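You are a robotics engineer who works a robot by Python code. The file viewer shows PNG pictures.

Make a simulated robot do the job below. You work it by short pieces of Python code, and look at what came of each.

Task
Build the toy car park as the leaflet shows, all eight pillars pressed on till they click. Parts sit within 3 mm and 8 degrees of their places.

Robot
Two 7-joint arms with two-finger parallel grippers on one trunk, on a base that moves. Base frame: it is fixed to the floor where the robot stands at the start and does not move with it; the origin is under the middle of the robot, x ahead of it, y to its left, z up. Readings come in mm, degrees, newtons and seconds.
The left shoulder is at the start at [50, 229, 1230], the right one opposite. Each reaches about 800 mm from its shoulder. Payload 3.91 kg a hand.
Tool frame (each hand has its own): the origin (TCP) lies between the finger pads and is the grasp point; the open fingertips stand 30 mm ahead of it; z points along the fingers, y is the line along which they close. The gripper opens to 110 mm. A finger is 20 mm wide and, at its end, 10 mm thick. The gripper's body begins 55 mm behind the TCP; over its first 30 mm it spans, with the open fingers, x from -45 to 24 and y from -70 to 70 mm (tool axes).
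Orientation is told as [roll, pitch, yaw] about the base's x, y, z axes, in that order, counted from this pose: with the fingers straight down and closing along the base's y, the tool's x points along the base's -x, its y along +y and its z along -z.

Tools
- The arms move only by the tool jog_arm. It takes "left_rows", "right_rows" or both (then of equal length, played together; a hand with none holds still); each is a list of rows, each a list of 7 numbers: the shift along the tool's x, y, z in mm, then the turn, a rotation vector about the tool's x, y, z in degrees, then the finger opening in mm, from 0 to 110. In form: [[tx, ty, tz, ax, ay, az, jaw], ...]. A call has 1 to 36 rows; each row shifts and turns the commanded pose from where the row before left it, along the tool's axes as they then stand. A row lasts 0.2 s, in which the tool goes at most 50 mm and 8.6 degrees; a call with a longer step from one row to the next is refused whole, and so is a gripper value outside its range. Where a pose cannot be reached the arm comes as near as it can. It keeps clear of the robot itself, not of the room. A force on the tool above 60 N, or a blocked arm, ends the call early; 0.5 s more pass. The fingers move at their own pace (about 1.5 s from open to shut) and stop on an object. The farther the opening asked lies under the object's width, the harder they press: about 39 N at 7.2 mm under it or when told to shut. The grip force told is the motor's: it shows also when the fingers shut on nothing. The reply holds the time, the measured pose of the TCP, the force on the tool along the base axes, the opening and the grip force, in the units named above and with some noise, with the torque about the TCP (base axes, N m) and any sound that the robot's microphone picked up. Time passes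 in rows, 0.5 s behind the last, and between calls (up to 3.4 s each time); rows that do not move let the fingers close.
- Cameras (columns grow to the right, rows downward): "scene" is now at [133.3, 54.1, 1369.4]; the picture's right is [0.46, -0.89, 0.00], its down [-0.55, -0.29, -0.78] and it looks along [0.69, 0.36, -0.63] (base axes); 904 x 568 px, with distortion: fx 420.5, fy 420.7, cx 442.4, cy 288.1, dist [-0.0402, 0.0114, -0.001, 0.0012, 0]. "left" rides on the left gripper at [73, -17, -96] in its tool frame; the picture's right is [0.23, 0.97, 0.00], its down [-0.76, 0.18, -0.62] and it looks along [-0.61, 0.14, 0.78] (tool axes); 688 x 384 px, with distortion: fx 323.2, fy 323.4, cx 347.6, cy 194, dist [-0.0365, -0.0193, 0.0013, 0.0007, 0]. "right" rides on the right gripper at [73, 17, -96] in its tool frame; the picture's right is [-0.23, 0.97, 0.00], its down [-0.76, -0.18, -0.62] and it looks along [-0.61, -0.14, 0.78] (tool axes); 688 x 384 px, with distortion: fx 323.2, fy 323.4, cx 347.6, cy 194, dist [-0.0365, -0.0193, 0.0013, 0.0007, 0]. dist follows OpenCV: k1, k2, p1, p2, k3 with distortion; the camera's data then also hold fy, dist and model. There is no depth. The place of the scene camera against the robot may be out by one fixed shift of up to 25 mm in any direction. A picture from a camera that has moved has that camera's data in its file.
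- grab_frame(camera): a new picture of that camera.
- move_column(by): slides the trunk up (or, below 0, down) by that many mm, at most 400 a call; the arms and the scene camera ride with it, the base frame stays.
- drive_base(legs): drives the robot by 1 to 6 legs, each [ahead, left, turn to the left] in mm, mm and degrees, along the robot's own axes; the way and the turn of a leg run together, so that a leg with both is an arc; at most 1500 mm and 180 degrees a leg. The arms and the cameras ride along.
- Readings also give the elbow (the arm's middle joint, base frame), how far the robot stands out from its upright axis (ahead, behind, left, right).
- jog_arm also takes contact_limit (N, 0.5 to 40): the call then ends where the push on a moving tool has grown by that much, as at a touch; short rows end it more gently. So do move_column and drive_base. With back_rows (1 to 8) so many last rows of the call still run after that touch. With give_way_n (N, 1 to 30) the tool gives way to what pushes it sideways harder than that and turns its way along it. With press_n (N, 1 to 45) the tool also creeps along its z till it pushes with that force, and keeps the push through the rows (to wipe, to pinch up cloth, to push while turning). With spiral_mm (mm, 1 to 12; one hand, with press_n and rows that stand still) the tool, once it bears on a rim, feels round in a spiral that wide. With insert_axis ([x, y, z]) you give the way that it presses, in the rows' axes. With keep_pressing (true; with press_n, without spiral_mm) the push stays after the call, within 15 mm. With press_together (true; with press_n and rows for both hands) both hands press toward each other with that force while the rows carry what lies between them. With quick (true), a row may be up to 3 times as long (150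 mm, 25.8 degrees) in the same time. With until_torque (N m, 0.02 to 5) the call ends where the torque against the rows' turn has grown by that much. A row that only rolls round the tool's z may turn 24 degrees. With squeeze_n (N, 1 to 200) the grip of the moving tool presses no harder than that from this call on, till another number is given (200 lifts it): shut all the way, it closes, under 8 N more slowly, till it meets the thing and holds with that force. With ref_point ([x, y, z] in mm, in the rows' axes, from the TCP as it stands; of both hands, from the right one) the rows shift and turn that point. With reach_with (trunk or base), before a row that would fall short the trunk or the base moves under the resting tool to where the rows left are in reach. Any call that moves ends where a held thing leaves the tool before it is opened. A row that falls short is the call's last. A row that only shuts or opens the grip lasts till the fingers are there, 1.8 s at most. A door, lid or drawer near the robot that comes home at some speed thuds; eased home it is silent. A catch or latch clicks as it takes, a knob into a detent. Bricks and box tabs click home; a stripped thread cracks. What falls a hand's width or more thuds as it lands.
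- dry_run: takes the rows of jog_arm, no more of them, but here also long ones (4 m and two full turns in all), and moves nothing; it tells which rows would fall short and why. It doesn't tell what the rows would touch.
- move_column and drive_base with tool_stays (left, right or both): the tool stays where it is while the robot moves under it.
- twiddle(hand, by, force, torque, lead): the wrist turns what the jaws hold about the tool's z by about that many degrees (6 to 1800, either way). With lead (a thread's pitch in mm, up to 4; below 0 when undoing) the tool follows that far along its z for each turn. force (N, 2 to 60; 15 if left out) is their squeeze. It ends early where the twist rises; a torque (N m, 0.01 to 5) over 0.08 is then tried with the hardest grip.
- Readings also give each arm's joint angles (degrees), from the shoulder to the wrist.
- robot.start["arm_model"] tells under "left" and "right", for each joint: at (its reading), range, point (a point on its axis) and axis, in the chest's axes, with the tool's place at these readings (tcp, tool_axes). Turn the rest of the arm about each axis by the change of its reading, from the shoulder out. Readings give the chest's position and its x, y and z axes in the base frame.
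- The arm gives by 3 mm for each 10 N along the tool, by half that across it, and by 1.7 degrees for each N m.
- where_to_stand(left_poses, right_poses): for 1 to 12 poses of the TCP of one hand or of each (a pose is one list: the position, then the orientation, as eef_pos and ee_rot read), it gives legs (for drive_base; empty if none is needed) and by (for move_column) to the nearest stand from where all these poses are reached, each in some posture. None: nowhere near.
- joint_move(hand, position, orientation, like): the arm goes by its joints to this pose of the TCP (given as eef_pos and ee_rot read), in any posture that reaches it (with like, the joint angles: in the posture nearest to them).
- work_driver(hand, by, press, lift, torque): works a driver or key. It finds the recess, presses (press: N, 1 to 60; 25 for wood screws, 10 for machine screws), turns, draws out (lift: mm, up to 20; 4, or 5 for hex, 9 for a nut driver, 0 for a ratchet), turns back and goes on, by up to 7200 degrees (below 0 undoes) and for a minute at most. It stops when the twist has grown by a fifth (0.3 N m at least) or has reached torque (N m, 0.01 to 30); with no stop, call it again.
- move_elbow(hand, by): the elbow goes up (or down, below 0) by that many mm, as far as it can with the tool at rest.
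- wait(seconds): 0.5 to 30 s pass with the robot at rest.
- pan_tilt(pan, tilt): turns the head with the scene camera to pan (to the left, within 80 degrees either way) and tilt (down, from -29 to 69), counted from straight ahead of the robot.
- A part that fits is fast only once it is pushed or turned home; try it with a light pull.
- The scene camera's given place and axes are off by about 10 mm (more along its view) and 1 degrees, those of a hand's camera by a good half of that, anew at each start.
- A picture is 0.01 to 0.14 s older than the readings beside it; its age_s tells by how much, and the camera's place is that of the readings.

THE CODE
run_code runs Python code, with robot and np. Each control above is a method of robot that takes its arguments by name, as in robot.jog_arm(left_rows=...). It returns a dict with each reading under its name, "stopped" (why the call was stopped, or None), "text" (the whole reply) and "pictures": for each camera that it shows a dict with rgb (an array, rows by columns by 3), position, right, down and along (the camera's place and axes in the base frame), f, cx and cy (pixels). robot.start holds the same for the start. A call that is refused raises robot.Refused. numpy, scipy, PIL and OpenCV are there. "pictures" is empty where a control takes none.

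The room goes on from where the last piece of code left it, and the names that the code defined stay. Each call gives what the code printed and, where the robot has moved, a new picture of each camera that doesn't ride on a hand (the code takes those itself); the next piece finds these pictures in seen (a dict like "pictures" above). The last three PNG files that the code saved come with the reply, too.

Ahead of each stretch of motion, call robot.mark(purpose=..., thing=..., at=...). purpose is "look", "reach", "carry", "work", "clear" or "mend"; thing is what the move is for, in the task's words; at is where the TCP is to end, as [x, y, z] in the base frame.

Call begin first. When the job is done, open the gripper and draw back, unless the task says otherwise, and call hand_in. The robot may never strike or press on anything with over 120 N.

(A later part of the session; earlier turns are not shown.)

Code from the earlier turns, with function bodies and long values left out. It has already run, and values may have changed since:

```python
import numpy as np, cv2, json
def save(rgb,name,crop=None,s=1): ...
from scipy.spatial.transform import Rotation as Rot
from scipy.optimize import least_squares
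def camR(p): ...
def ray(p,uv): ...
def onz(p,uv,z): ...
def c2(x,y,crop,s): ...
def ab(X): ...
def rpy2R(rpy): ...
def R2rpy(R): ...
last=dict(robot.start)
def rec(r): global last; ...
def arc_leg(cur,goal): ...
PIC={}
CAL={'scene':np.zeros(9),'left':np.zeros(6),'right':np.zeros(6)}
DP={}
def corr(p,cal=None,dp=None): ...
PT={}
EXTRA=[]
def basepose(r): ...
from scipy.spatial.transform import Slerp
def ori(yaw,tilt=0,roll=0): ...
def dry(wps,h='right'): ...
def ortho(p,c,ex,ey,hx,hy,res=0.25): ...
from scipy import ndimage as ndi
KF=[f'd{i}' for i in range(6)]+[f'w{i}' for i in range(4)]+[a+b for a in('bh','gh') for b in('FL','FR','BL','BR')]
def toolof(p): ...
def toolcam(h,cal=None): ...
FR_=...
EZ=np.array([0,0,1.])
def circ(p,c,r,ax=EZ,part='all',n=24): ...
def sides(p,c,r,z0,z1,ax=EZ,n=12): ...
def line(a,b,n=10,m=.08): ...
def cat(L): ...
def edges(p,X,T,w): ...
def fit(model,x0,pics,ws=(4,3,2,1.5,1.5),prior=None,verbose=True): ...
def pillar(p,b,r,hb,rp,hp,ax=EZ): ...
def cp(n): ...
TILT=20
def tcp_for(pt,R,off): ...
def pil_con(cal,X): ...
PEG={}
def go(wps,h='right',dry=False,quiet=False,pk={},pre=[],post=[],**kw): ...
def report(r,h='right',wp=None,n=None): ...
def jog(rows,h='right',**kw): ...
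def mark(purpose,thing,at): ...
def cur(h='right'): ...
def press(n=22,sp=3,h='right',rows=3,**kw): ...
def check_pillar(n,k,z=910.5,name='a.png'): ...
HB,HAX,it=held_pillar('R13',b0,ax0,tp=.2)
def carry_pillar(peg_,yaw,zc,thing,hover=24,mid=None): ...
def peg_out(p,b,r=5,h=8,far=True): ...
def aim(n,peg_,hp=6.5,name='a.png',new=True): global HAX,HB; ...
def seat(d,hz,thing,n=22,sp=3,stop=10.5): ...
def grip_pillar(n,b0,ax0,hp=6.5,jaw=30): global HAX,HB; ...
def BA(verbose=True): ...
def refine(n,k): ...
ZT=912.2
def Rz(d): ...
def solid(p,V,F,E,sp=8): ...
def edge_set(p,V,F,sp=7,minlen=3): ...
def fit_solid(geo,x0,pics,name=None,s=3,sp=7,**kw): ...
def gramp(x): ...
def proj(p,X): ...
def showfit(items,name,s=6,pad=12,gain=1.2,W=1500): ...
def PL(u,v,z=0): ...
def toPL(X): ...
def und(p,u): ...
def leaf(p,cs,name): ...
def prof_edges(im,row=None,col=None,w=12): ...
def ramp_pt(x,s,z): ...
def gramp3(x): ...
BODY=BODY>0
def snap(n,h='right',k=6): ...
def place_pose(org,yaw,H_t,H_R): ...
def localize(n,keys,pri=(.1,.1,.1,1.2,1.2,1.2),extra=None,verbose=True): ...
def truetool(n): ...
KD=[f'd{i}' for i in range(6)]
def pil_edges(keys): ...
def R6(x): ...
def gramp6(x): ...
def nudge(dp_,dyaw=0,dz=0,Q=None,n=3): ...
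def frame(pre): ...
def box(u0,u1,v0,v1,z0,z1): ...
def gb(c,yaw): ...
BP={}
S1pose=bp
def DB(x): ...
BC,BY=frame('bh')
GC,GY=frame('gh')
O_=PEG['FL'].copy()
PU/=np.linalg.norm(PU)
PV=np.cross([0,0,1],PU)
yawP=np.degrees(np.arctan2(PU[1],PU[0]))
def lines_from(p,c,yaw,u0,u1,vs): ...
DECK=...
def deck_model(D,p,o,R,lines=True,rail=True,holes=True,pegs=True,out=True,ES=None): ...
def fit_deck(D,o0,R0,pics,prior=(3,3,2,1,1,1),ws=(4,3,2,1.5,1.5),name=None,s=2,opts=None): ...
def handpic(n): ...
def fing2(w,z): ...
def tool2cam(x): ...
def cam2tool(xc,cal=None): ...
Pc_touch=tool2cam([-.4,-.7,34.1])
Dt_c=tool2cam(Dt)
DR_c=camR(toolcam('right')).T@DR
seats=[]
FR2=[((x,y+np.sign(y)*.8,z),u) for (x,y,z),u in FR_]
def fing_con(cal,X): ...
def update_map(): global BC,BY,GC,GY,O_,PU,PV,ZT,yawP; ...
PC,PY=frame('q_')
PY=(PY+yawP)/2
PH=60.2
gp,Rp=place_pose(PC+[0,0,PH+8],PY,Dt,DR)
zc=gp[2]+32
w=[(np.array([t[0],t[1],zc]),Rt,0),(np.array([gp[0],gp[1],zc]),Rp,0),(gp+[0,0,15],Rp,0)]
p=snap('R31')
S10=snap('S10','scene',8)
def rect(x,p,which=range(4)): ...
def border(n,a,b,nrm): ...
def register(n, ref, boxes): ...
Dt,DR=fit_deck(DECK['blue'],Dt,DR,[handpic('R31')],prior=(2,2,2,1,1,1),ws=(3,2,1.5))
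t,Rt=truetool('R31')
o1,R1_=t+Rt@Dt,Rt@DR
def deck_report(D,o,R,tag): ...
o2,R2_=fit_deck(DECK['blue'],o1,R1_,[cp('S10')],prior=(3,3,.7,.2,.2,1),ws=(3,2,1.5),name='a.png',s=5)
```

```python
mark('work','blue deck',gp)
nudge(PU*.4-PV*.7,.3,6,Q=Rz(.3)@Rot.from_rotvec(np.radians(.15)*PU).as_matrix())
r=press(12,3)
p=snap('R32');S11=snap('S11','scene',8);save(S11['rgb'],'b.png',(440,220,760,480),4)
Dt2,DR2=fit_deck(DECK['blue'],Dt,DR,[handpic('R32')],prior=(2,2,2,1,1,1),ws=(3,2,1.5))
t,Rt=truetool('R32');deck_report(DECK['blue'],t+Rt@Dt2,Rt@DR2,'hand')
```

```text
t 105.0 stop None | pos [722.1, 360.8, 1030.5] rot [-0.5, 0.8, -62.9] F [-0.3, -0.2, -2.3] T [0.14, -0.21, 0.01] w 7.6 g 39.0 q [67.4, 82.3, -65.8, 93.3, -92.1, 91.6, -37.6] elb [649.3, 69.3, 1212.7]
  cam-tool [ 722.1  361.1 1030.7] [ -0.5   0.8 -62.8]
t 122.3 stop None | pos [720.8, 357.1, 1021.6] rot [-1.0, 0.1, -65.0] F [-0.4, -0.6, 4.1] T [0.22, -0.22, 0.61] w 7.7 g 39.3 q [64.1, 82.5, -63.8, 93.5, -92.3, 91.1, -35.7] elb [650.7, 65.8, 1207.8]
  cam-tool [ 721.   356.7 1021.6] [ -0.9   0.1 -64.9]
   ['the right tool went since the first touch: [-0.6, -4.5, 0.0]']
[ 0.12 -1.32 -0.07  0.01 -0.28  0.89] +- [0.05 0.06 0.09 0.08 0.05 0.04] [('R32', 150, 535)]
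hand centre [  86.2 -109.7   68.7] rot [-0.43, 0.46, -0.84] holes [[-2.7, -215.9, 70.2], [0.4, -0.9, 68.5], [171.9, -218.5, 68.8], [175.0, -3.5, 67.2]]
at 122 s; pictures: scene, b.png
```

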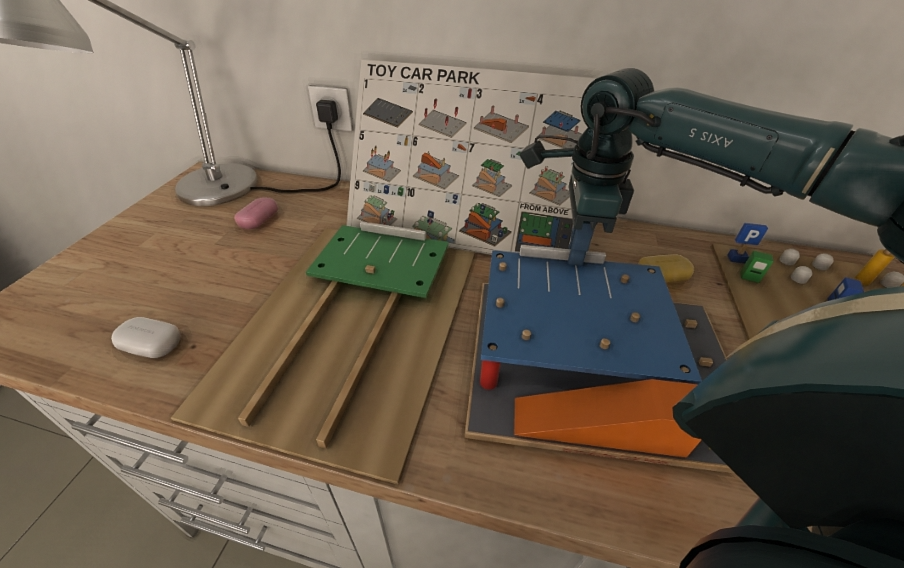

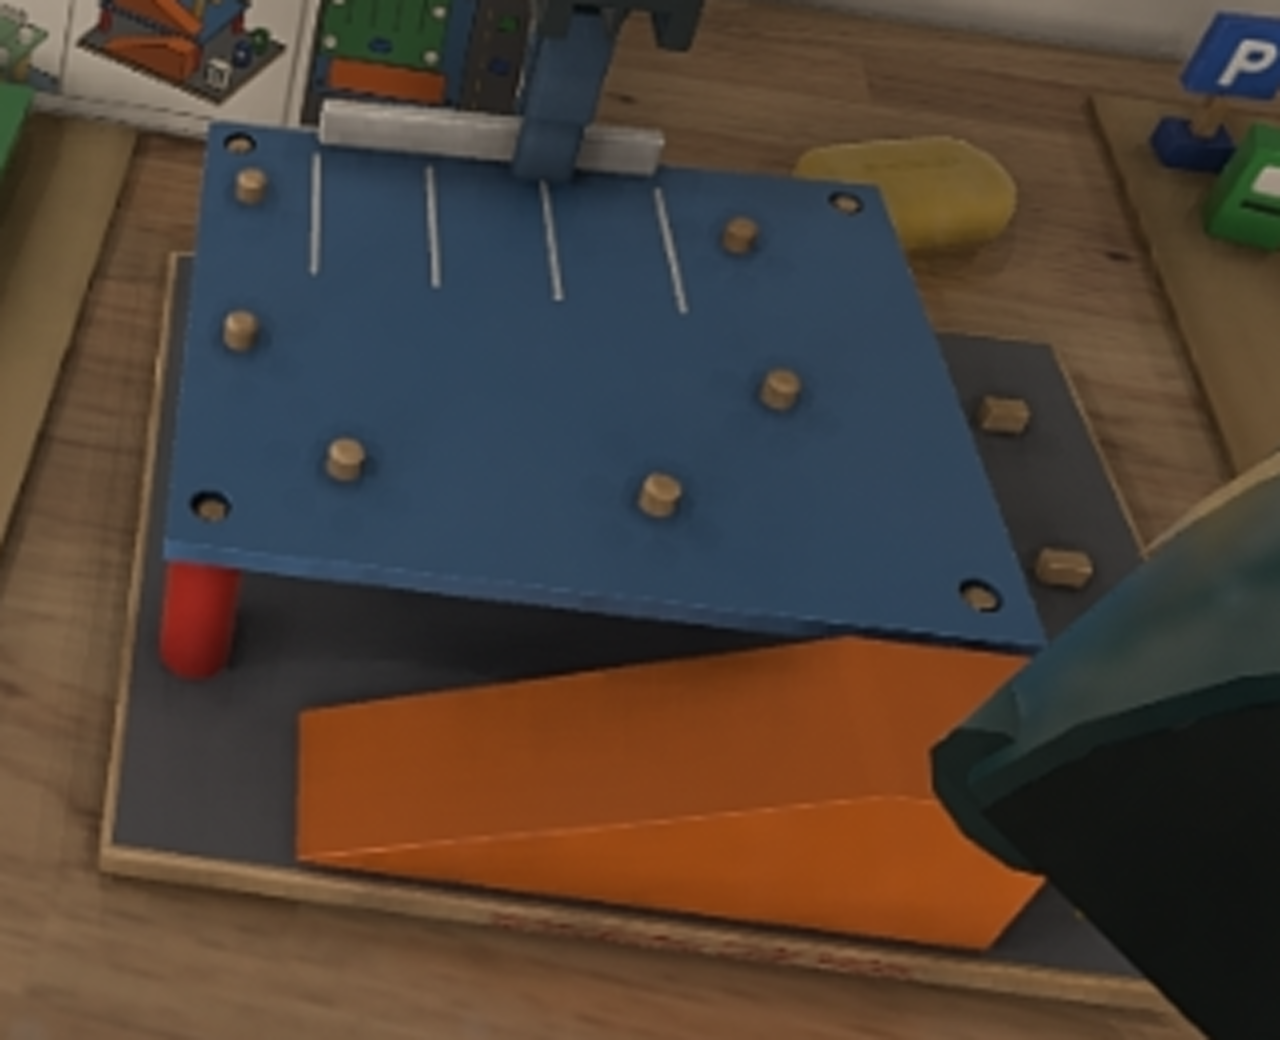

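```python
o,d_=ray(toolcam('right'),c2(1040,325,(230,95),6));print('step corner',o+d_*(10-o[0])/d_[0],'half opening',29.8/2)
o,d_=ray(toolcam('right'),c2(1075,590,(230,95),6));print('upper',o+d_*(10-o[0])/d_[0])
def pillar_grasp(xy,yaw,z=None,tilt=None):
    R=ori(yaw,TILT if tilt is None else tilt);return tcp_for([xy[0],xy[1],ZT+45.5 if z is None else z],R,[0,0,15]),R
g,Rg=pillar_grasp(PT['Y2b'],8);print(g)
t,Rt=cur();mark('clear','blue deck',[t[0],t[1],1075]);jog([[0,0,0,0,0,0,28]])
mark('reach','yellow pillar',g)
bp=basepose(last);back=np.array([S1pose[0]-bp[0],S1pose[1]-bp[1],0])
go([(np.array([t[0],t[1],1078]),Rt,28),(np.array([*(g-back)[:2],1078])-[15,0,0],Rg,36)],pk=dict(v=44,blend=22,vend=10))
bp=basepose(last);leg=arc_leg(bp,[S1pose[0],S1pose[1],bp[2]]);print(leg)
r=rec(robot.drive_base(legs=[leg]));report(r);print(basepose(r),ab(basepose(r)[:2]));HEAD=basepose(r)[2]
p=snap('R33');save(p['rgb'],'a.png',None,2);S12=snap('S12','scene',10)
```

```text
step corner [10.  29.4 -1.8] half opening 14.9
upper [ 10.   27.3 -28.3]
[1006.  -88.  975.]
t 123.8 stop None | pos [721.2, 357.0, 1021.8] rot [-1.3, 0.1, -64.3] F [0.4, -0.6, -0.5] T [-0.03, -0.05, 0.0] w 28.6 g 0.1 q [64.2, 82.3, -63.7, 93.3, -92.2, 91.5, -36.2] elb [650.3, 67.6, 1206.2]
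  cam-tool [ 720.9  357.1 1021.7] [ -1.3   0.  -64.3]
t 127.1 stop None | pos [916.2, 91.0, 1074.0] rot [0.2, -20.3, 6.1] F [-0.1, -0.5, 0.6] T [0.0, 0.01, -0.01] w 35.6 g 0.1 q [66.7, 111.3, -74.8, 74.5, -89.8, 67.8, -150.9] elb [588.6, -65.5, 1268.6]
  cam-tool [ 917.3   91.6 1073.6] [  0.2 -20.3   6.2] rows 15 err [-8.5 -9.5 -4.4] [ 0.2 -0.3 -1.7]
[-152.88702675523209, -127.94982239122082, 0.0]
t 129.2 stop None | pos [983.0, -93.5, 1074.5] rot [0.2, -20.3, 6.1] F [-0.9, 0.1, 0.0] T [0.0, 0.03, 0.01] w 35.6 g 0.0 q [66.6, 111.3, -74.6, 74.6, -89.9, 67.9, -150.6] elb [657.8, -250.2, 1271.5]
  cam-tool [ 982.8  -94.2 1074.2] [  0.2 -20.3   6.1]
[178.7, -31.8, 69.16364432783594] [158.3 -88.8   0. ]
at 129 s; pictures: scene, a.png
```

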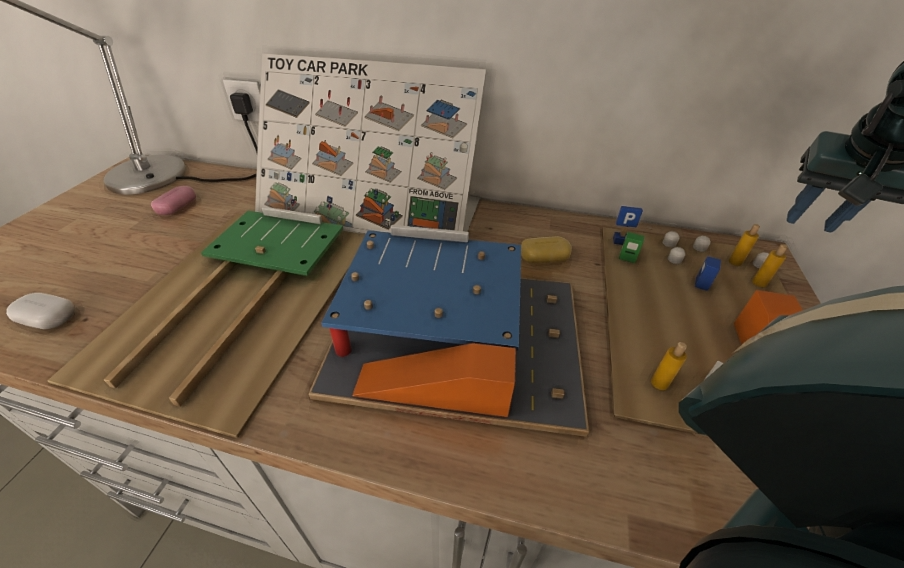

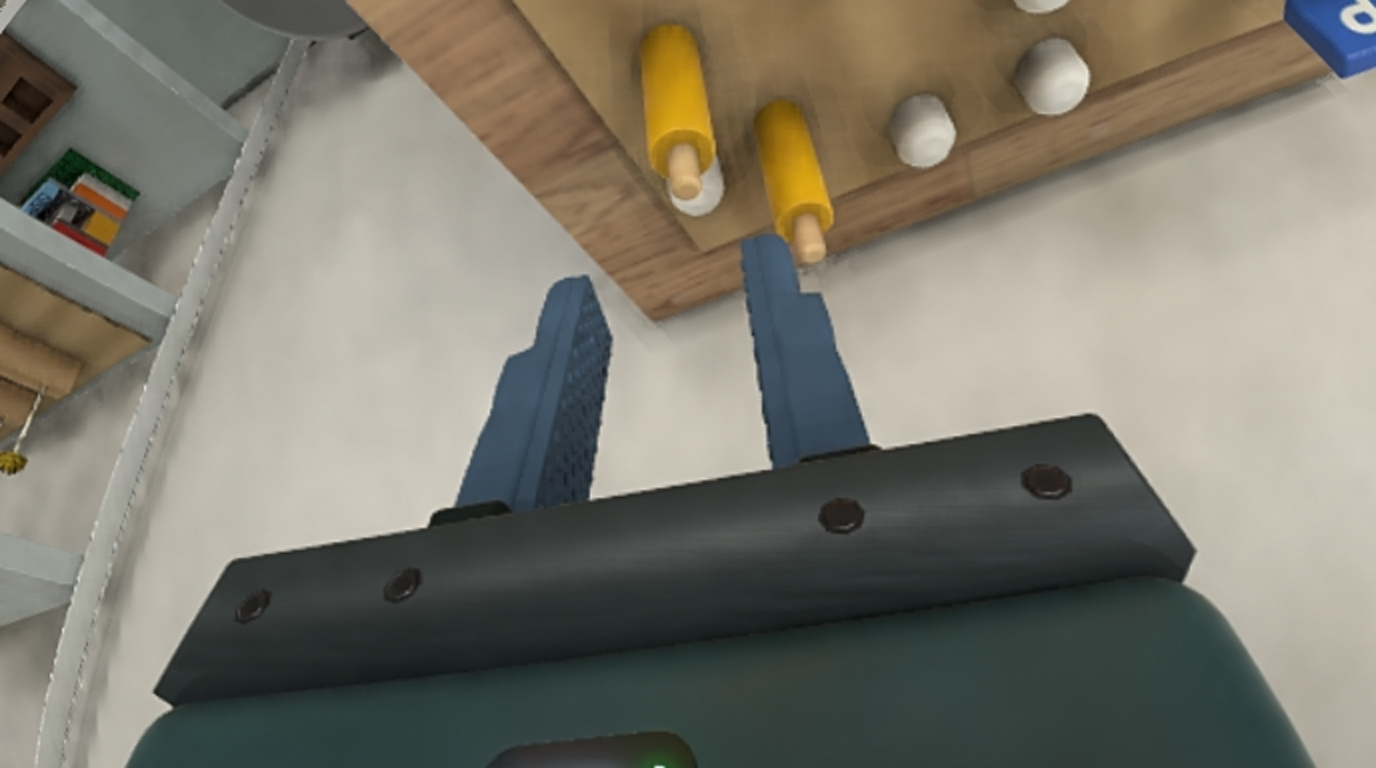

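```python
def tray_edges(keys): return lambda p:cat([pillar(p,np.array([*PT[k+'b'][:2],ZT]),11,PH,4.8,15.5) for k in keys])
PT['Y3b']=np.array([*fit(lambda x,p:pillar(p,np.array([*x,ZT]),11,PH,4.8,15.5),[1051,-45],[cp('R18'),cp('R4')],ws=(4,3,2,1.5)),ZT])
localize('S12',KF[14:],pri=(.12,.12,.12,2,2,2),extra=tray_edges(['Y1','Y2','Y3']))
PLATE_KEYS=KD+['p'+k for k in PEG]
def move_plate(n):
    o={k:refine(n,k) for k in KD};o={k:v[2] for k,v in o.items() if v is not None};p=cp(n)
    c=PL(87,-108);tf=lambda x,X:(X-c)@Rz(x[2]).T+c+[x[0],x[1],0]
    XE,TE=cat([rect([-72.3,189.7,17.7,-319.3],p,[0,1]),sides(p,PEG['FL'],11,2,25),circ(p,PEG['FL'],11,EZ,'near')]);x=np.zeros(3)
    for w in(0,3,1.5):
        E=edges(p,tf(x,XE),TE,max(w,1))
        def f(x):
            e=((proj(p,tf(x,XE))-E[0])*E[1]).sum(1)*E[2]/.4*(w>0)
            return np.concatenate([((tf(x,np.array([PT[k] for k in o]))-np.array(list(o.values())))[:,:2]/[.6,.3]).ravel(),.3*np.sign(e)*np.sqrt(np.log1p(e**2))])
        x=least_squares(f,x).x
    print('plate moved',np.round(x,2),list(o));return x,c,tf
x,c,tf=move_plate('S12')
o2,R2_=fit_deck(DECK['blue'],tf(x,PC+[0,0,PH+8]),Rz(yawP+x[2]),[cp('S12')],prior=(3,3,.1,.05,.05,1),ws=(3,2,1.5),name='a.png',s=5)
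print(o2,Rot.from_matrix(R2_).as_euler('xyz',degrees=True),'pegs centre',tf(x,PC),yawP+x[2])
b0,ax0=check_pillar('R33b','Y2',ZT,'b.png')
```

```text
[1050.58  -45.58] +- [0.1  0.05] [('R18', 55, 74), ('R4', 37, 74)]
S12 ['ghFL', 'ghFR', 'ghBL', 'ghBR'] dp [ 0.04  0.07  0.07  1.67 -0.42  0.12] +- [0.04 0.06 0.03 0.46 0.61 0.66] res 0.13924438931798022
plate moved [-0.1 -1.5 -0.8] ['d0', 'd1', 'd2', 'd3', 'd4', 'd5']
[ 0.5  -0.14  0.07  0.02 -0.02 -0.31] +- [0.11 0.06 0.09 0.04 0.03 0.04] [('S12', 389, 435)]
[635.6 315.9 991.3] [ 0.  -0.  25.8] pegs centre [635.1 315.8 923.1] 26.153422058973756
[1012.16  -86.95  912.85] +- [0.36 0.05 0.49] [('R33b', 58, 74)]
foot in tool [ 27.8   3.6 161.7] axis at z=15 [-26.4   4.1  15. ]
at 129 s; pictures: a.png, b.png
```

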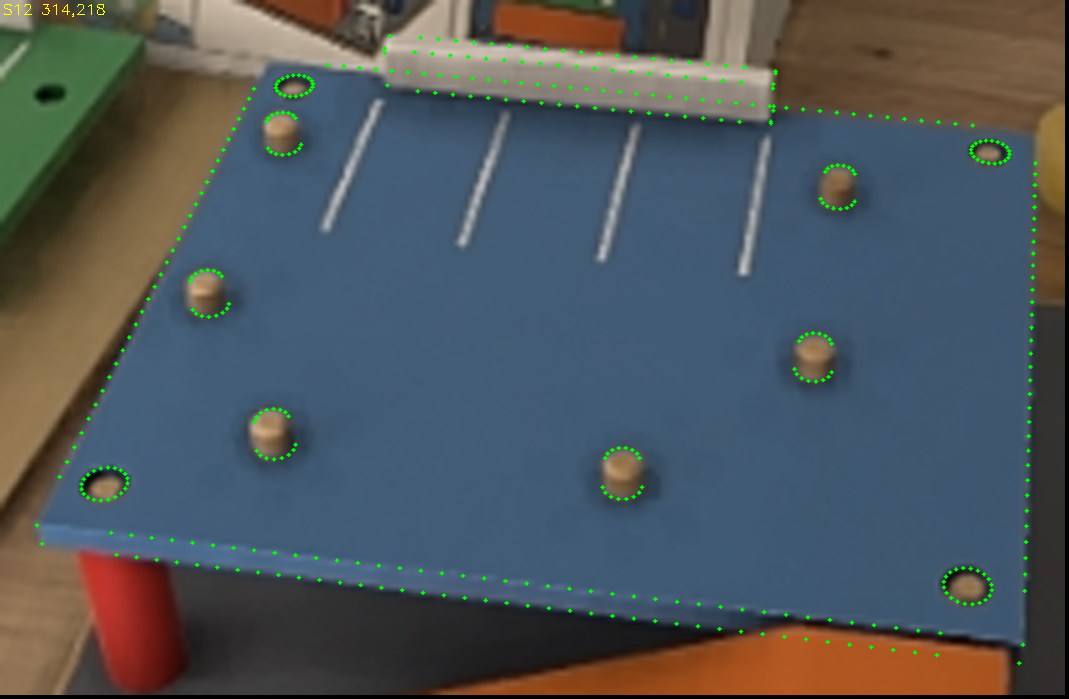

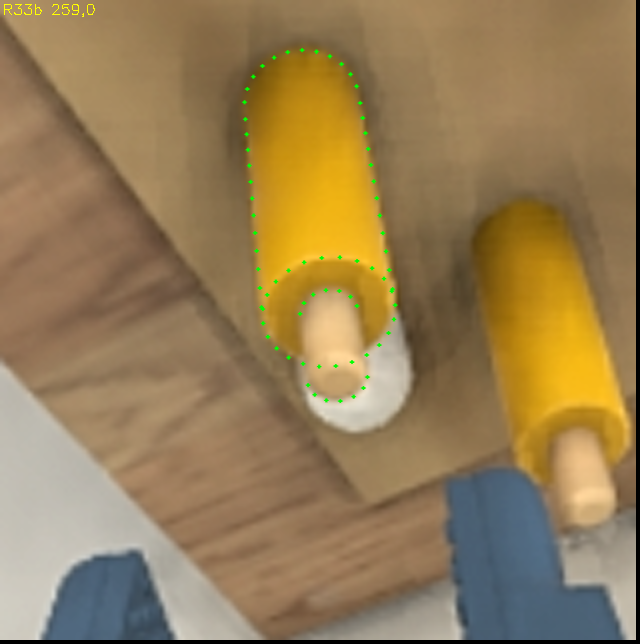

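```python
for k in PLATE_KEYS: PT[k]=tf(x,PT[k])
RAMP1n=tf(x,PL(-44.5,-225))
for k in PEG: PEG[k]=PT['p'+k].copy()
O_=PEG['FL'].copy();yawP+=x[2];PU=Rz(yawP)[:,0];PV=Rz(yawP)[:,1]
BC2,BY2=o2.copy(),25.9
def DB(x): return BC2+Rz(BY2)@np.array(x,float)
for n,b in[('R10',[761.7,260.9,923.1]),('R12',[*PT['R4b'][:2],ZT]),('R15',[*PT['R3b'][:2],ZT]),('R6',[*PT['R1b'][:2],ZT]),('R19',[943,-71,ZT]),('R18',[*PT['Y2b'][:2],ZT]),('R33',[*PT['Y2b'][:2],ZT])]:
    hp=15.5 if n in('R18','R33') else 6.5
    fit(lambda x,p:pillar(p,np.array([x[0],x[1],b[2]]),x[2],x[3],4.8,hp),[b[0],b[1],11,60.5],[cp(n)],ws=(5,3,2,1.5))
```

```text
[761.82 260.49  10.95  61.02] +- [0.12 0.07 0.06 0.09] [('R10', 47, 74)]
[ 969.78 -103.39   10.8    60.59] +- [0.12 0.04 0.05 0.09] [('R12', 62, 74)]
[1017.55   11.23   10.68   60.58] +- [0.12 0.04 0.05 0.1 ] [('R15', 54, 74)]
[954.46 -53.1   10.88  60.49] +- [0.13 0.04 0.06 0.09] [('R6', 63, 74)]
[942.03 -71.07  10.81  60.21] +- [0.14 0.04 0.05 0.18] [('R19', 65, 74)]
[1011.25  -87.3    10.93   60.68] +- [0.16 0.08 0.05 0.18] [('R18', 55, 74)]
[1010.59  -86.92   10.84   60.24] +- [0.16 0.05 0.07 0.24] [('R33', 59, 74)]
at 129 s; pictures: none, as the robot has not moved
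```

```python
PR,PHf=10.85,60.6
def check_pillar(n,k,z=None,name='a.png'):
    z=ZT;snap(n);p=cp(n);hp=6.5 if k[0]=='R' else 15.5
    m=lambda x,p:pillar(p,np.array([x[0],x[1],x[2]]),PR,PHf,4.8,hp)
    x=fit(m,[*PT[k+'b'][:2],z],[p],ws=(8,5,3,2,1.5),prior=[5,5,1]);t,Rt=toolof(PIC[n])
    ax=Rt.T@EZ;b=Rt.T@(x-t);print('foot in tool',b,'axis at z=15',b+ax*(15-b[2])/ax[2])
    showfit([(p,m(x,p)[0])],name,s=4,pad=60);return b,ax
def held_pillar(n,b0,ax0,hp=6.5,verbose=True,tp=.5):
    p=toolcam('right');p['rgb']=PIC[n]['rgb'];p['name']=n;p['mask']=BODY
    e1=np.cross([0,1.,0],ax0);e1/=np.linalg.norm(e1);e2=np.cross(ax0,e1)
    def axf(x): a=ax0+e1*x[3]/60+e2*x[4]/60;return a/np.linalg.norm(a)
    def m(x,p):
        b=x[:3];ax=axf(x);return cat([sides(p,b,PR,2,27,ax,10),circ(p,b,PR,ax,'near',40),circ(p,b+ax*PHf,PR,ax,'near',30),circ(p,b+ax*PHf,4.8,ax,'near',14),sides(p,b+ax*PHf,4.8,1,min(hp-2,10),ax,4)])
    x=fit(m,[*b0,0,0],[p],ws=(5,3,2,1.5),prior=[1.5,1,1.5,tp,1],verbose=verbose)
    return x[:3],axf(x),(p,m(x,p)[0])
def find_peg(p,b,rng=6,far=False,r=5,h=8):
    im=p['rgb'].astype(np.float32);s=cv2.GaussianBlur((im[...,0]-im[...,2])/(im.sum(2)+30),(0,0),.7);best=(-9,None)
    X,T=peg_out(p,b,r,h,False)
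    u=proj(p,X);c=proj(p,b+EZ*3)[0];d=proj(p,X+.2*T)-u;d/=np.linalg.norm(d,axis=1)[:,None];nr=np.stack([-d[:,1],d[:,0]],1);nr*=np.sign(((u-c)*nr).sum(1))[:,None]
    for dx in np.arange(-rng,rng+.1,.5):
        for dy in np.arange(-rng,rng+.1,.5):
            uu=proj(p,X+[dx,dy,0]);a=(uu-1.5*nr).astype(np.float32)[None];o=(uu+1.5*nr).astype(np.float32)[None]
            sc=np.clip(cv2.remap(s,a[...,0],a[...,1],1)-cv2.remap(s,o[...,0],o[...,1],1),-.2,.3).mean()
            if sc>best[0]: best=(sc,b[:2]+[dx,dy])
    m=lambda x,p:peg_out(p,np.array([x[0],x[1],b[2]]),r,h,far)
    x=fit(m,best[1],[p],ws=(2,1.5,1.5),prior=[2,2]);return np.array([*x,b[2]]),(p,m(x,p)[0])
PT['Y2b']=np.array([1010.6,-87,ZT]);g,Rg=pillar_grasp(PT['Y2b'],8,ZT+45)
mark('reach','yellow pillar',g)
go([(g+[0,0,58],Rg,36),(g,Rg,36)],pk=dict(v=30,acc=10,blend=18,vend=6))
b0,ax0=check_pillar('R34','Y2',None,'b.png')
assert abs(b0[1])<5
grip_pillar('R35',b0,ax0,15.5)
carry_pillar(DB(BP['yBL']),55,1100,'yellow pillar')
d,hz=aim('R36',DB(BP['yBL']),15.5)
```

```text
t 131.1 stop None | pos [1006.5, -89.1, 975.1] rot [0.2, -20.1, 7.9] F [-0.7, 0.2, 0.1] T [0.02, 0.02, 0.04] w 35.6 g 0.1 q [63.5, 102.6, -89.2, 64.6, -81.9, 51.3, -155.5] elb [682.9, -220.5, 1249.2]
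  cam-tool [1005.8  -88.8  975. ] [  0.2 -20.1   7.9] rows 8 err [ 0.2 -1.1  0.5] [ 0.2 -0.1 -0. ]
[1011.29  -87.58  915.68] +- [0.2  0.04 0.16] [('R34', 53, 74)]
foot in tool [15.1  0.3 57.7] axis at z=15 [-0.5  0.4 15. ]
t 132.0 stop None | pos [1006.8, -87.4, 974.1] rot [0.2, -20.1, 7.9] F [0.1, -0.4, -0.3] T [0.01, 0.0, -0.05] w 20.8 g 39.0 q [63.4, 102.4, -89.1, 64.5, -82.0, 51.4, -155.4] elb [681.6, -213.8, 1248.2]
  cam-tool [1006.   -87.   974.9] [  0.1 -20.1   8. ]
[15.37  0.04 57.02 -0.18 -0.44] +- [0.14 0.08 0.37 0.18 0.1 ] [('R35', 61, 70)]
t 136.9 stop None | pos [640.4, 427.8, 1074.0] rot [0.2, -20.1, 54.5] F [0.8, -0.1, -0.3] T [-0.02, -0.06, -0.01] w 20.8 g 39.0 q [75.9, 40.9, -63.8, 83.3, -118.5, 92.5, -129.7] elb [672.5, 87.6, 1179.1]
  cam-tool [ 640.7  428.7 1074.1] [  0.2 -20.   54.6] rows 23 err [ 1.2  0.2 -0.1] [ 0.1  0.1 -0.3]
[15.55  0.21 56.67 -0.18 -0.02] +- [0.14 0.07 0.42 0.22 0.09] [('R36', 59, 70)]
[641.85 432.3 ] +- [0.07 0.07] [('R36', 30, 32)]
peg [641.9 432.3 991.3] foot [ 643.2  432.8 1015.5] lean [  0.4  -0.8 100. ] d [-1.3 -0.5]
at 137 s; pictures: scene, b.png, a.png
```

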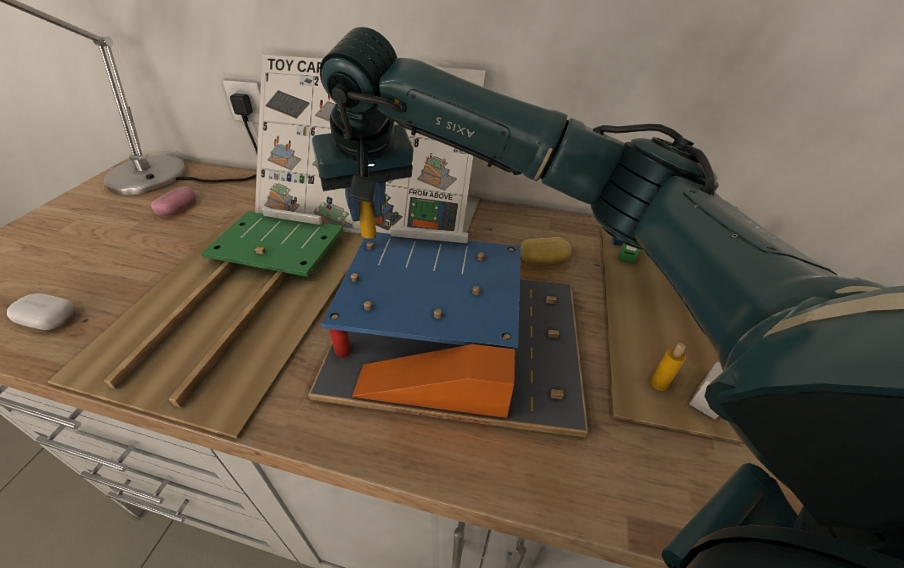

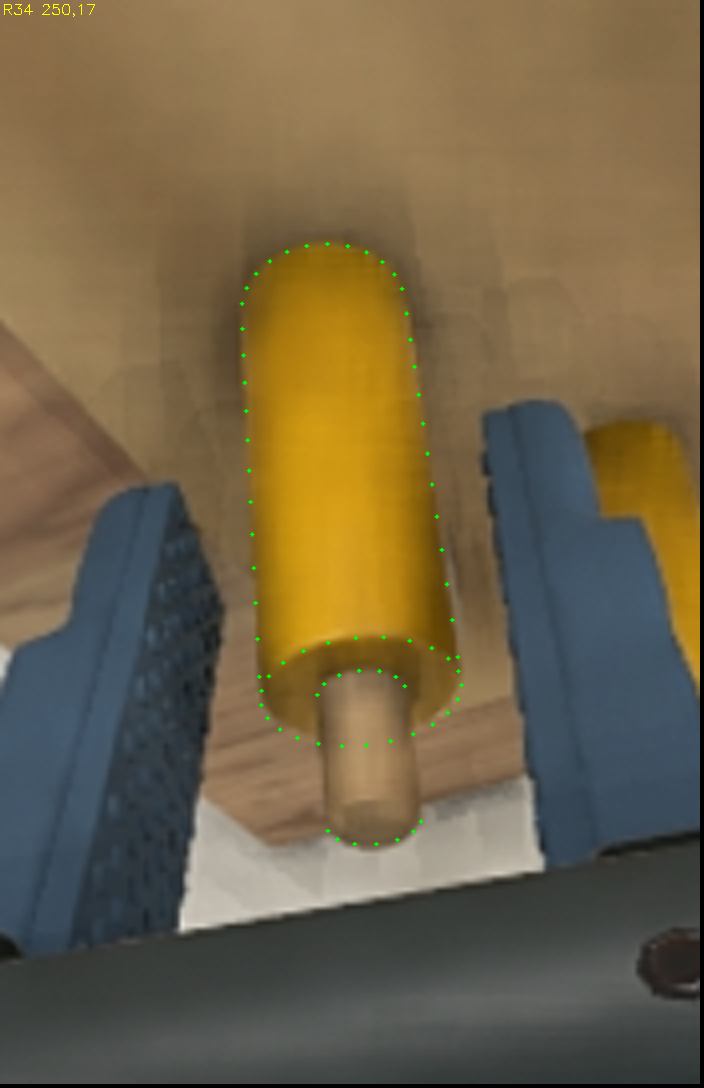

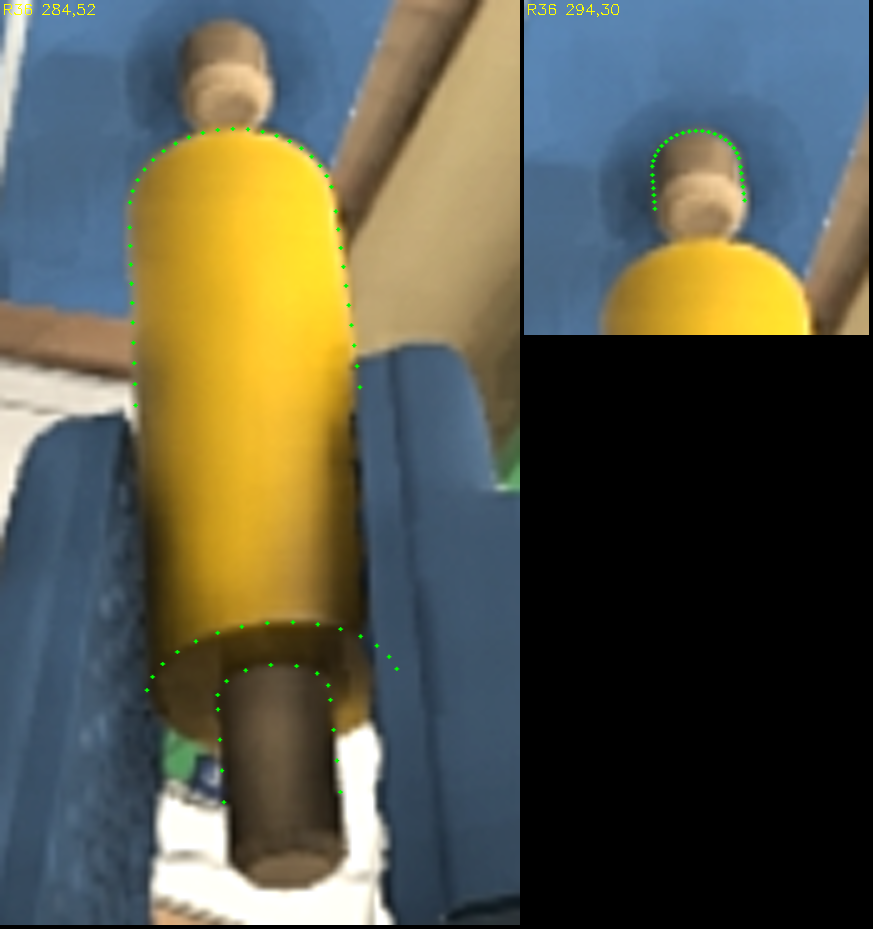

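```python
r=seat(d,hz,'yellow pillar')
snap('R37');b,ax,it=held_pillar('R37',HB,HAX,15.5,tp=.4);t,Rt=cur();print('foot',t+Rt@b,'lean',Rt@ax*100);save(PIC['R37']['rgb'][::-1,::-1],'a.png',None,2)
```

```text
t 138.0 stop None | pos [639.4, 427.0, 1061.1] rot [0.2, -20.1, 54.5] F [0.5, 0.4, 0.6] T [0.01, -0.01, -0.02] w 20.8 g 39.3 q [74.5, 41.1, -64.3, 83.9, -119.1, 91.1, -129.1] elb [675.2, 86.8, 1173.0]
  cam-tool [ 639.1  427.6 1061.5] [  0.3 -20.   54.6]
t 140.5 stop stopped in row 3 (right hand): it sank and bears again, or is held from two sides; the commanded pose is now the measured one | pos [638.8, 427.9, 1051.1] rot [0.0, -20.0, 55.0] F [-1.5, -1.9, 0.3] T [-0.01, 0.03, -0.01] w 20.8 g 39.2 q [73.8, 41.1, -65.1, 83.7, -119.7, 89.9, -129.0] elb [671.2, 91.4, 1173.4]
  cam-tool [ 639.   428.  1050.9] [  0. -20.  55.]
   ['the right tool went since the first touch: [0.0, 0.4, -0.8]', 'heard: snap', 'stopped in row 3 (right hand): it sank and bears again, or is held from two sides; the commanded pose is now the measured one']
foot [641.5 432.  992.3]
[15.66  0.04 56.04 -0.34  0.34] +- [0.15 0.08 0.48 0.25 0.1 ] [('R37', 63, 70)]
foot [641.5 431.7 992.9] lean [ -0.7  -0.8 100. ]
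at 141 s; pictures: scene, a.png
```

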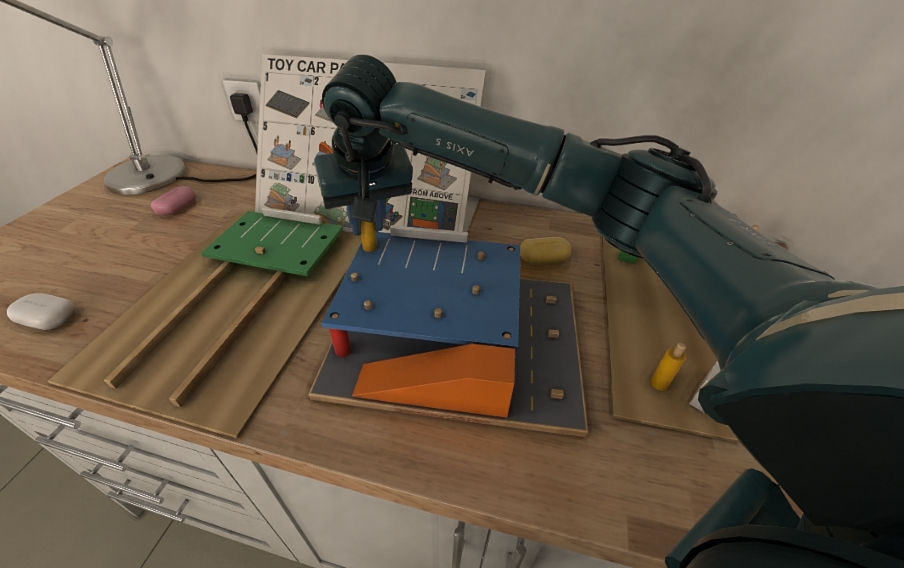

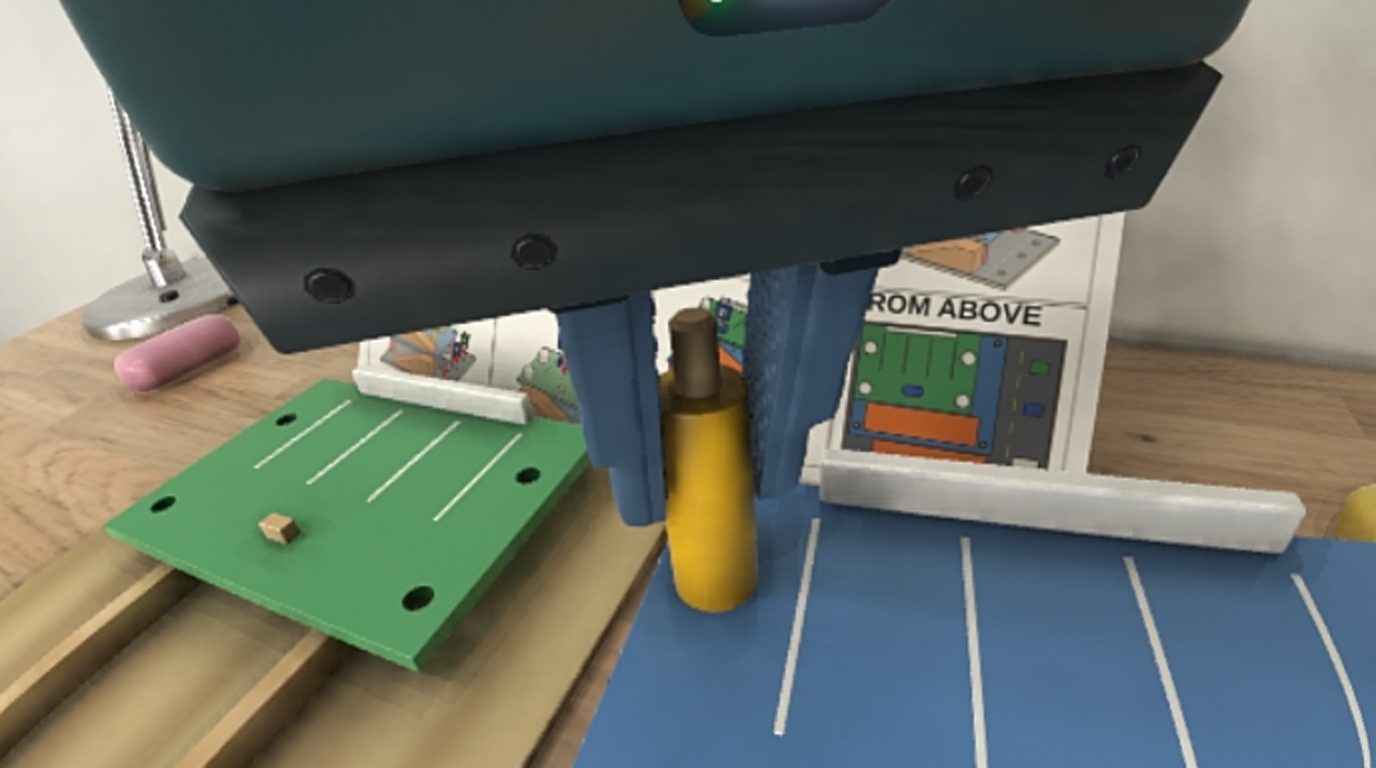

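```python
def release_hover(g,Rg,thing,nxt,jaw=36,zc=1118,open0=36,hov=56,zmid=None,pk=None):
    t,Rt=cur();mark('clear',thing,[t[0],t[1],zc]);jog([[0,0,0,0,0,0,open0]])
    mark('reach',nxt,g);d=t-g;d[2]=0;L=np.linalg.norm(d);d/=L
    sl=Slerp([0,1],Rot.from_matrix(np.array([Rt,Rg])))
    w=[(np.array([t[0],t[1],zc]),Rt,open0),(np.array([t[0],t[1],zc])-d*L*.45,sl(.55).as_matrix(),jaw),(g+[0,0,hov+22]+d*22,Rg,jaw),(g+[0,0,hov],Rg,jaw)]
    return go(w,pk=pk or dict(v=44,blend=24,vend=7))
g,Rg=pillar_grasp(PT['Y3b'],6,ZT+45)
t,Rt=cur();dry([(t+[0,0,65],Rt,36),(g+[0,0,56],Rg,36),(g,Rg,36)])
release_hover(g,Rg,'yellow pillar','yellow pillar')
b0,ax0=check_pillar('R38','Y3')
```

```text
every row is in reach
t 141.2 stop None | pos [639.1, 428.8, 1048.6] rot [0.0, -20.1, 54.8] F [0.4, -0.8, 0.3] T [-0.01, 0.0, 0.0] w 35.9 g 0.0 q [73.6, 41.1, -65.1, 83.6, -119.8, 89.6, -129.0] elb [674.5, 88.0, 1168.4]
  cam-tool [ 639.4  428.8 1048.5] [  0.  -20.   54.8]
t 145.7 stop None | pos [1045.4, -47.5, 1033.0] rot [-0.1, -19.7, 6.3] F [-0.5, 0.2, 0.1] T [0.01, 0.0, 0.0] w 35.9 g 0.2 q [57.7, 92.0, -64.6, 48.7, -91.9, 67.1, -158.5] elb [702.2, -170.6, 1234.9]
  cam-tool [1045.9  -48.  1033.5] [ -0.1 -19.7   6.3] rows 21 err [ 0.4 -1.9  3. ] [-0.1  0.3  0.2]
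[1050.    -46.42  915.73] +- [0.26 0.05 0.36] [('R38', 56, 74)]
foot in tool [ 35.6   1.3 112.3] axis at z=15 [ 0.8  1.1 15. ]
at 146 s; pictures: scene, a.png
```

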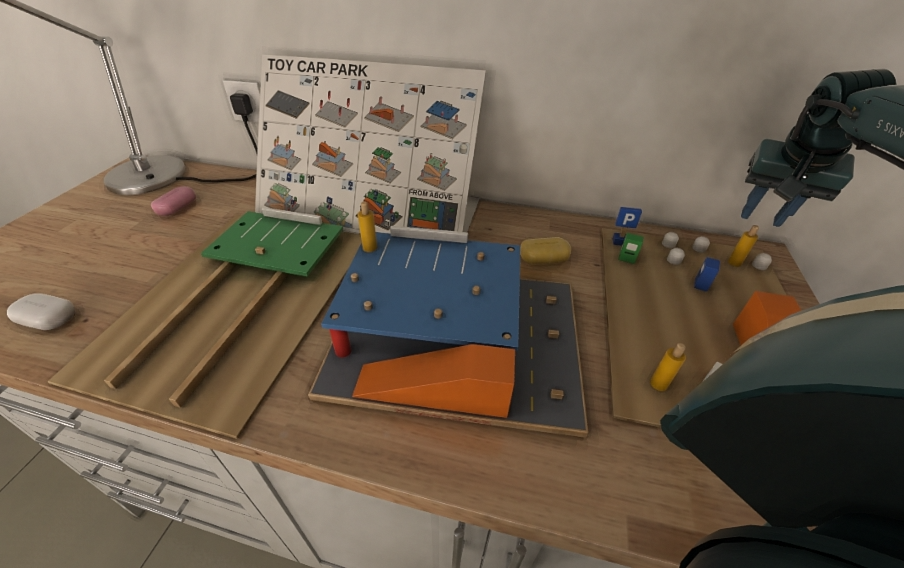

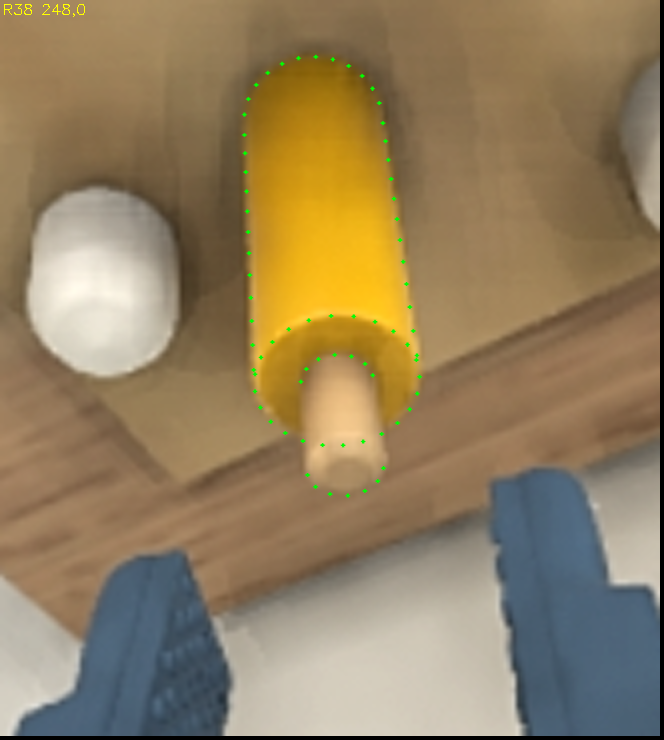

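```python
def fetch_pillar(k,b0,Rg,n1,n2,jaw=36,zoff=45):
    t,Rt=toolof(PIC[LASTPIC()]);f=t+Rt@b0;PT[k+'b']=np.array([f[0],f[1],ZT])
    g=tcp_for([f[0],f[1],ZT+zoff],Rg,[0,0,15])
    go([(g,Rg,jaw)],pk=dict(v=22,acc=10,vend=6))
    b0,ax0=check_pillar(n1,k,None,'b.png');assert abs(b0[1])<(jaw-22)/2
    grip_pillar(n2,b0,ax0,15.5,min(30,jaw-3))
def LASTPIC(): return [n for n in PIC if PIC[n]['cam']=='right'][-1]
fetch_pillar('Y3',b0,Rg,'R39','R40')
carry_pillar(DB(BP['yFL']),58,1100,'yellow pillar')
d,hz=aim('R41',DB(BP['yFL'])+[0,0,.7],15.5)
```

```text
t 147.1 stop None | pos [1044.8, -44.3, 974.8] rot [0.1, -20.1, 5.6] F [0.6, 0.9, -0.1] T [-0.01, -0.02, 0.02] w 35.9 g 0.0 q [51.2, 89.5, -70.5, 47.1, -84.5, 56.9, -157.5] elb [704.5, -156.4, 1222.0]
  cam-tool [1044.8  -44.3  975. ] [  0.1 -20.1   5.6] rows 6 err [-0.1  2.7  0.5] [ 0.1 -0.1 -0.3]
[1049.59  -45.13  916.17] +- [0.21 0.05 0.17] [('R39', 54, 74)]
foot in tool [15.9 -1.4 56.9] axis at z=15 [ 0.5 -1.4 15. ]
t 147.8 stop None | pos [1044.1, -46.6, 974.2] rot [-0.3, -20.3, 5.7] F [-0.5, 0.4, 0.4] T [-0.01, -0.02, -0.01] w 20.5 g 39.0 q [51.0, 89.8, -70.7, 47.4, -84.7, 56.7, -157.3] elb [704.8, -155.9, 1220.9]
  cam-tool [1044.7  -46.6  974.5] [ -0.3 -20.3   5.8]
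[16.08 -0.48 56.12 -0.1   0.3 ] +- [0.15 0.08 0.37 0.17 0.1 ] [('R40', 62, 70)]
t 152.7 stop None | pos [573.7, 396.5, 1075.3] rot [0.0, -19.9, 57.9] F [-0.2, 1.4, -0.9] T [-0.02, 0.02, -0.01] w 20.4 g 38.5 q [75.2, 42.1, -65.8, 98.6, -117.0, 96.2, -119.3] elb [677.9, 85.6, 1177.0]
  cam-tool [ 573.3  396.7 1075. ] [ -0.  -19.9  57.9] rows 23 err [ 0.1 -0.1  1.5] [-0.1  0.  -0.1]
[16.11 -0.04 56.   -0.12 -0.47] +- [0.14 0.07 0.44 0.22 0.1 ] [('R41', 60, 70)]
[575.94 399.74] +- [0.07 0.07] [('R41', 32, 32)]
peg [575.9 399.7 992. ] foot [ 575.4  400.  1016.9] lean [  0.1  -0.1 100. ] d [ 0.5 -0.3]
at 153 s; pictures: scene, b.png, a.png
```

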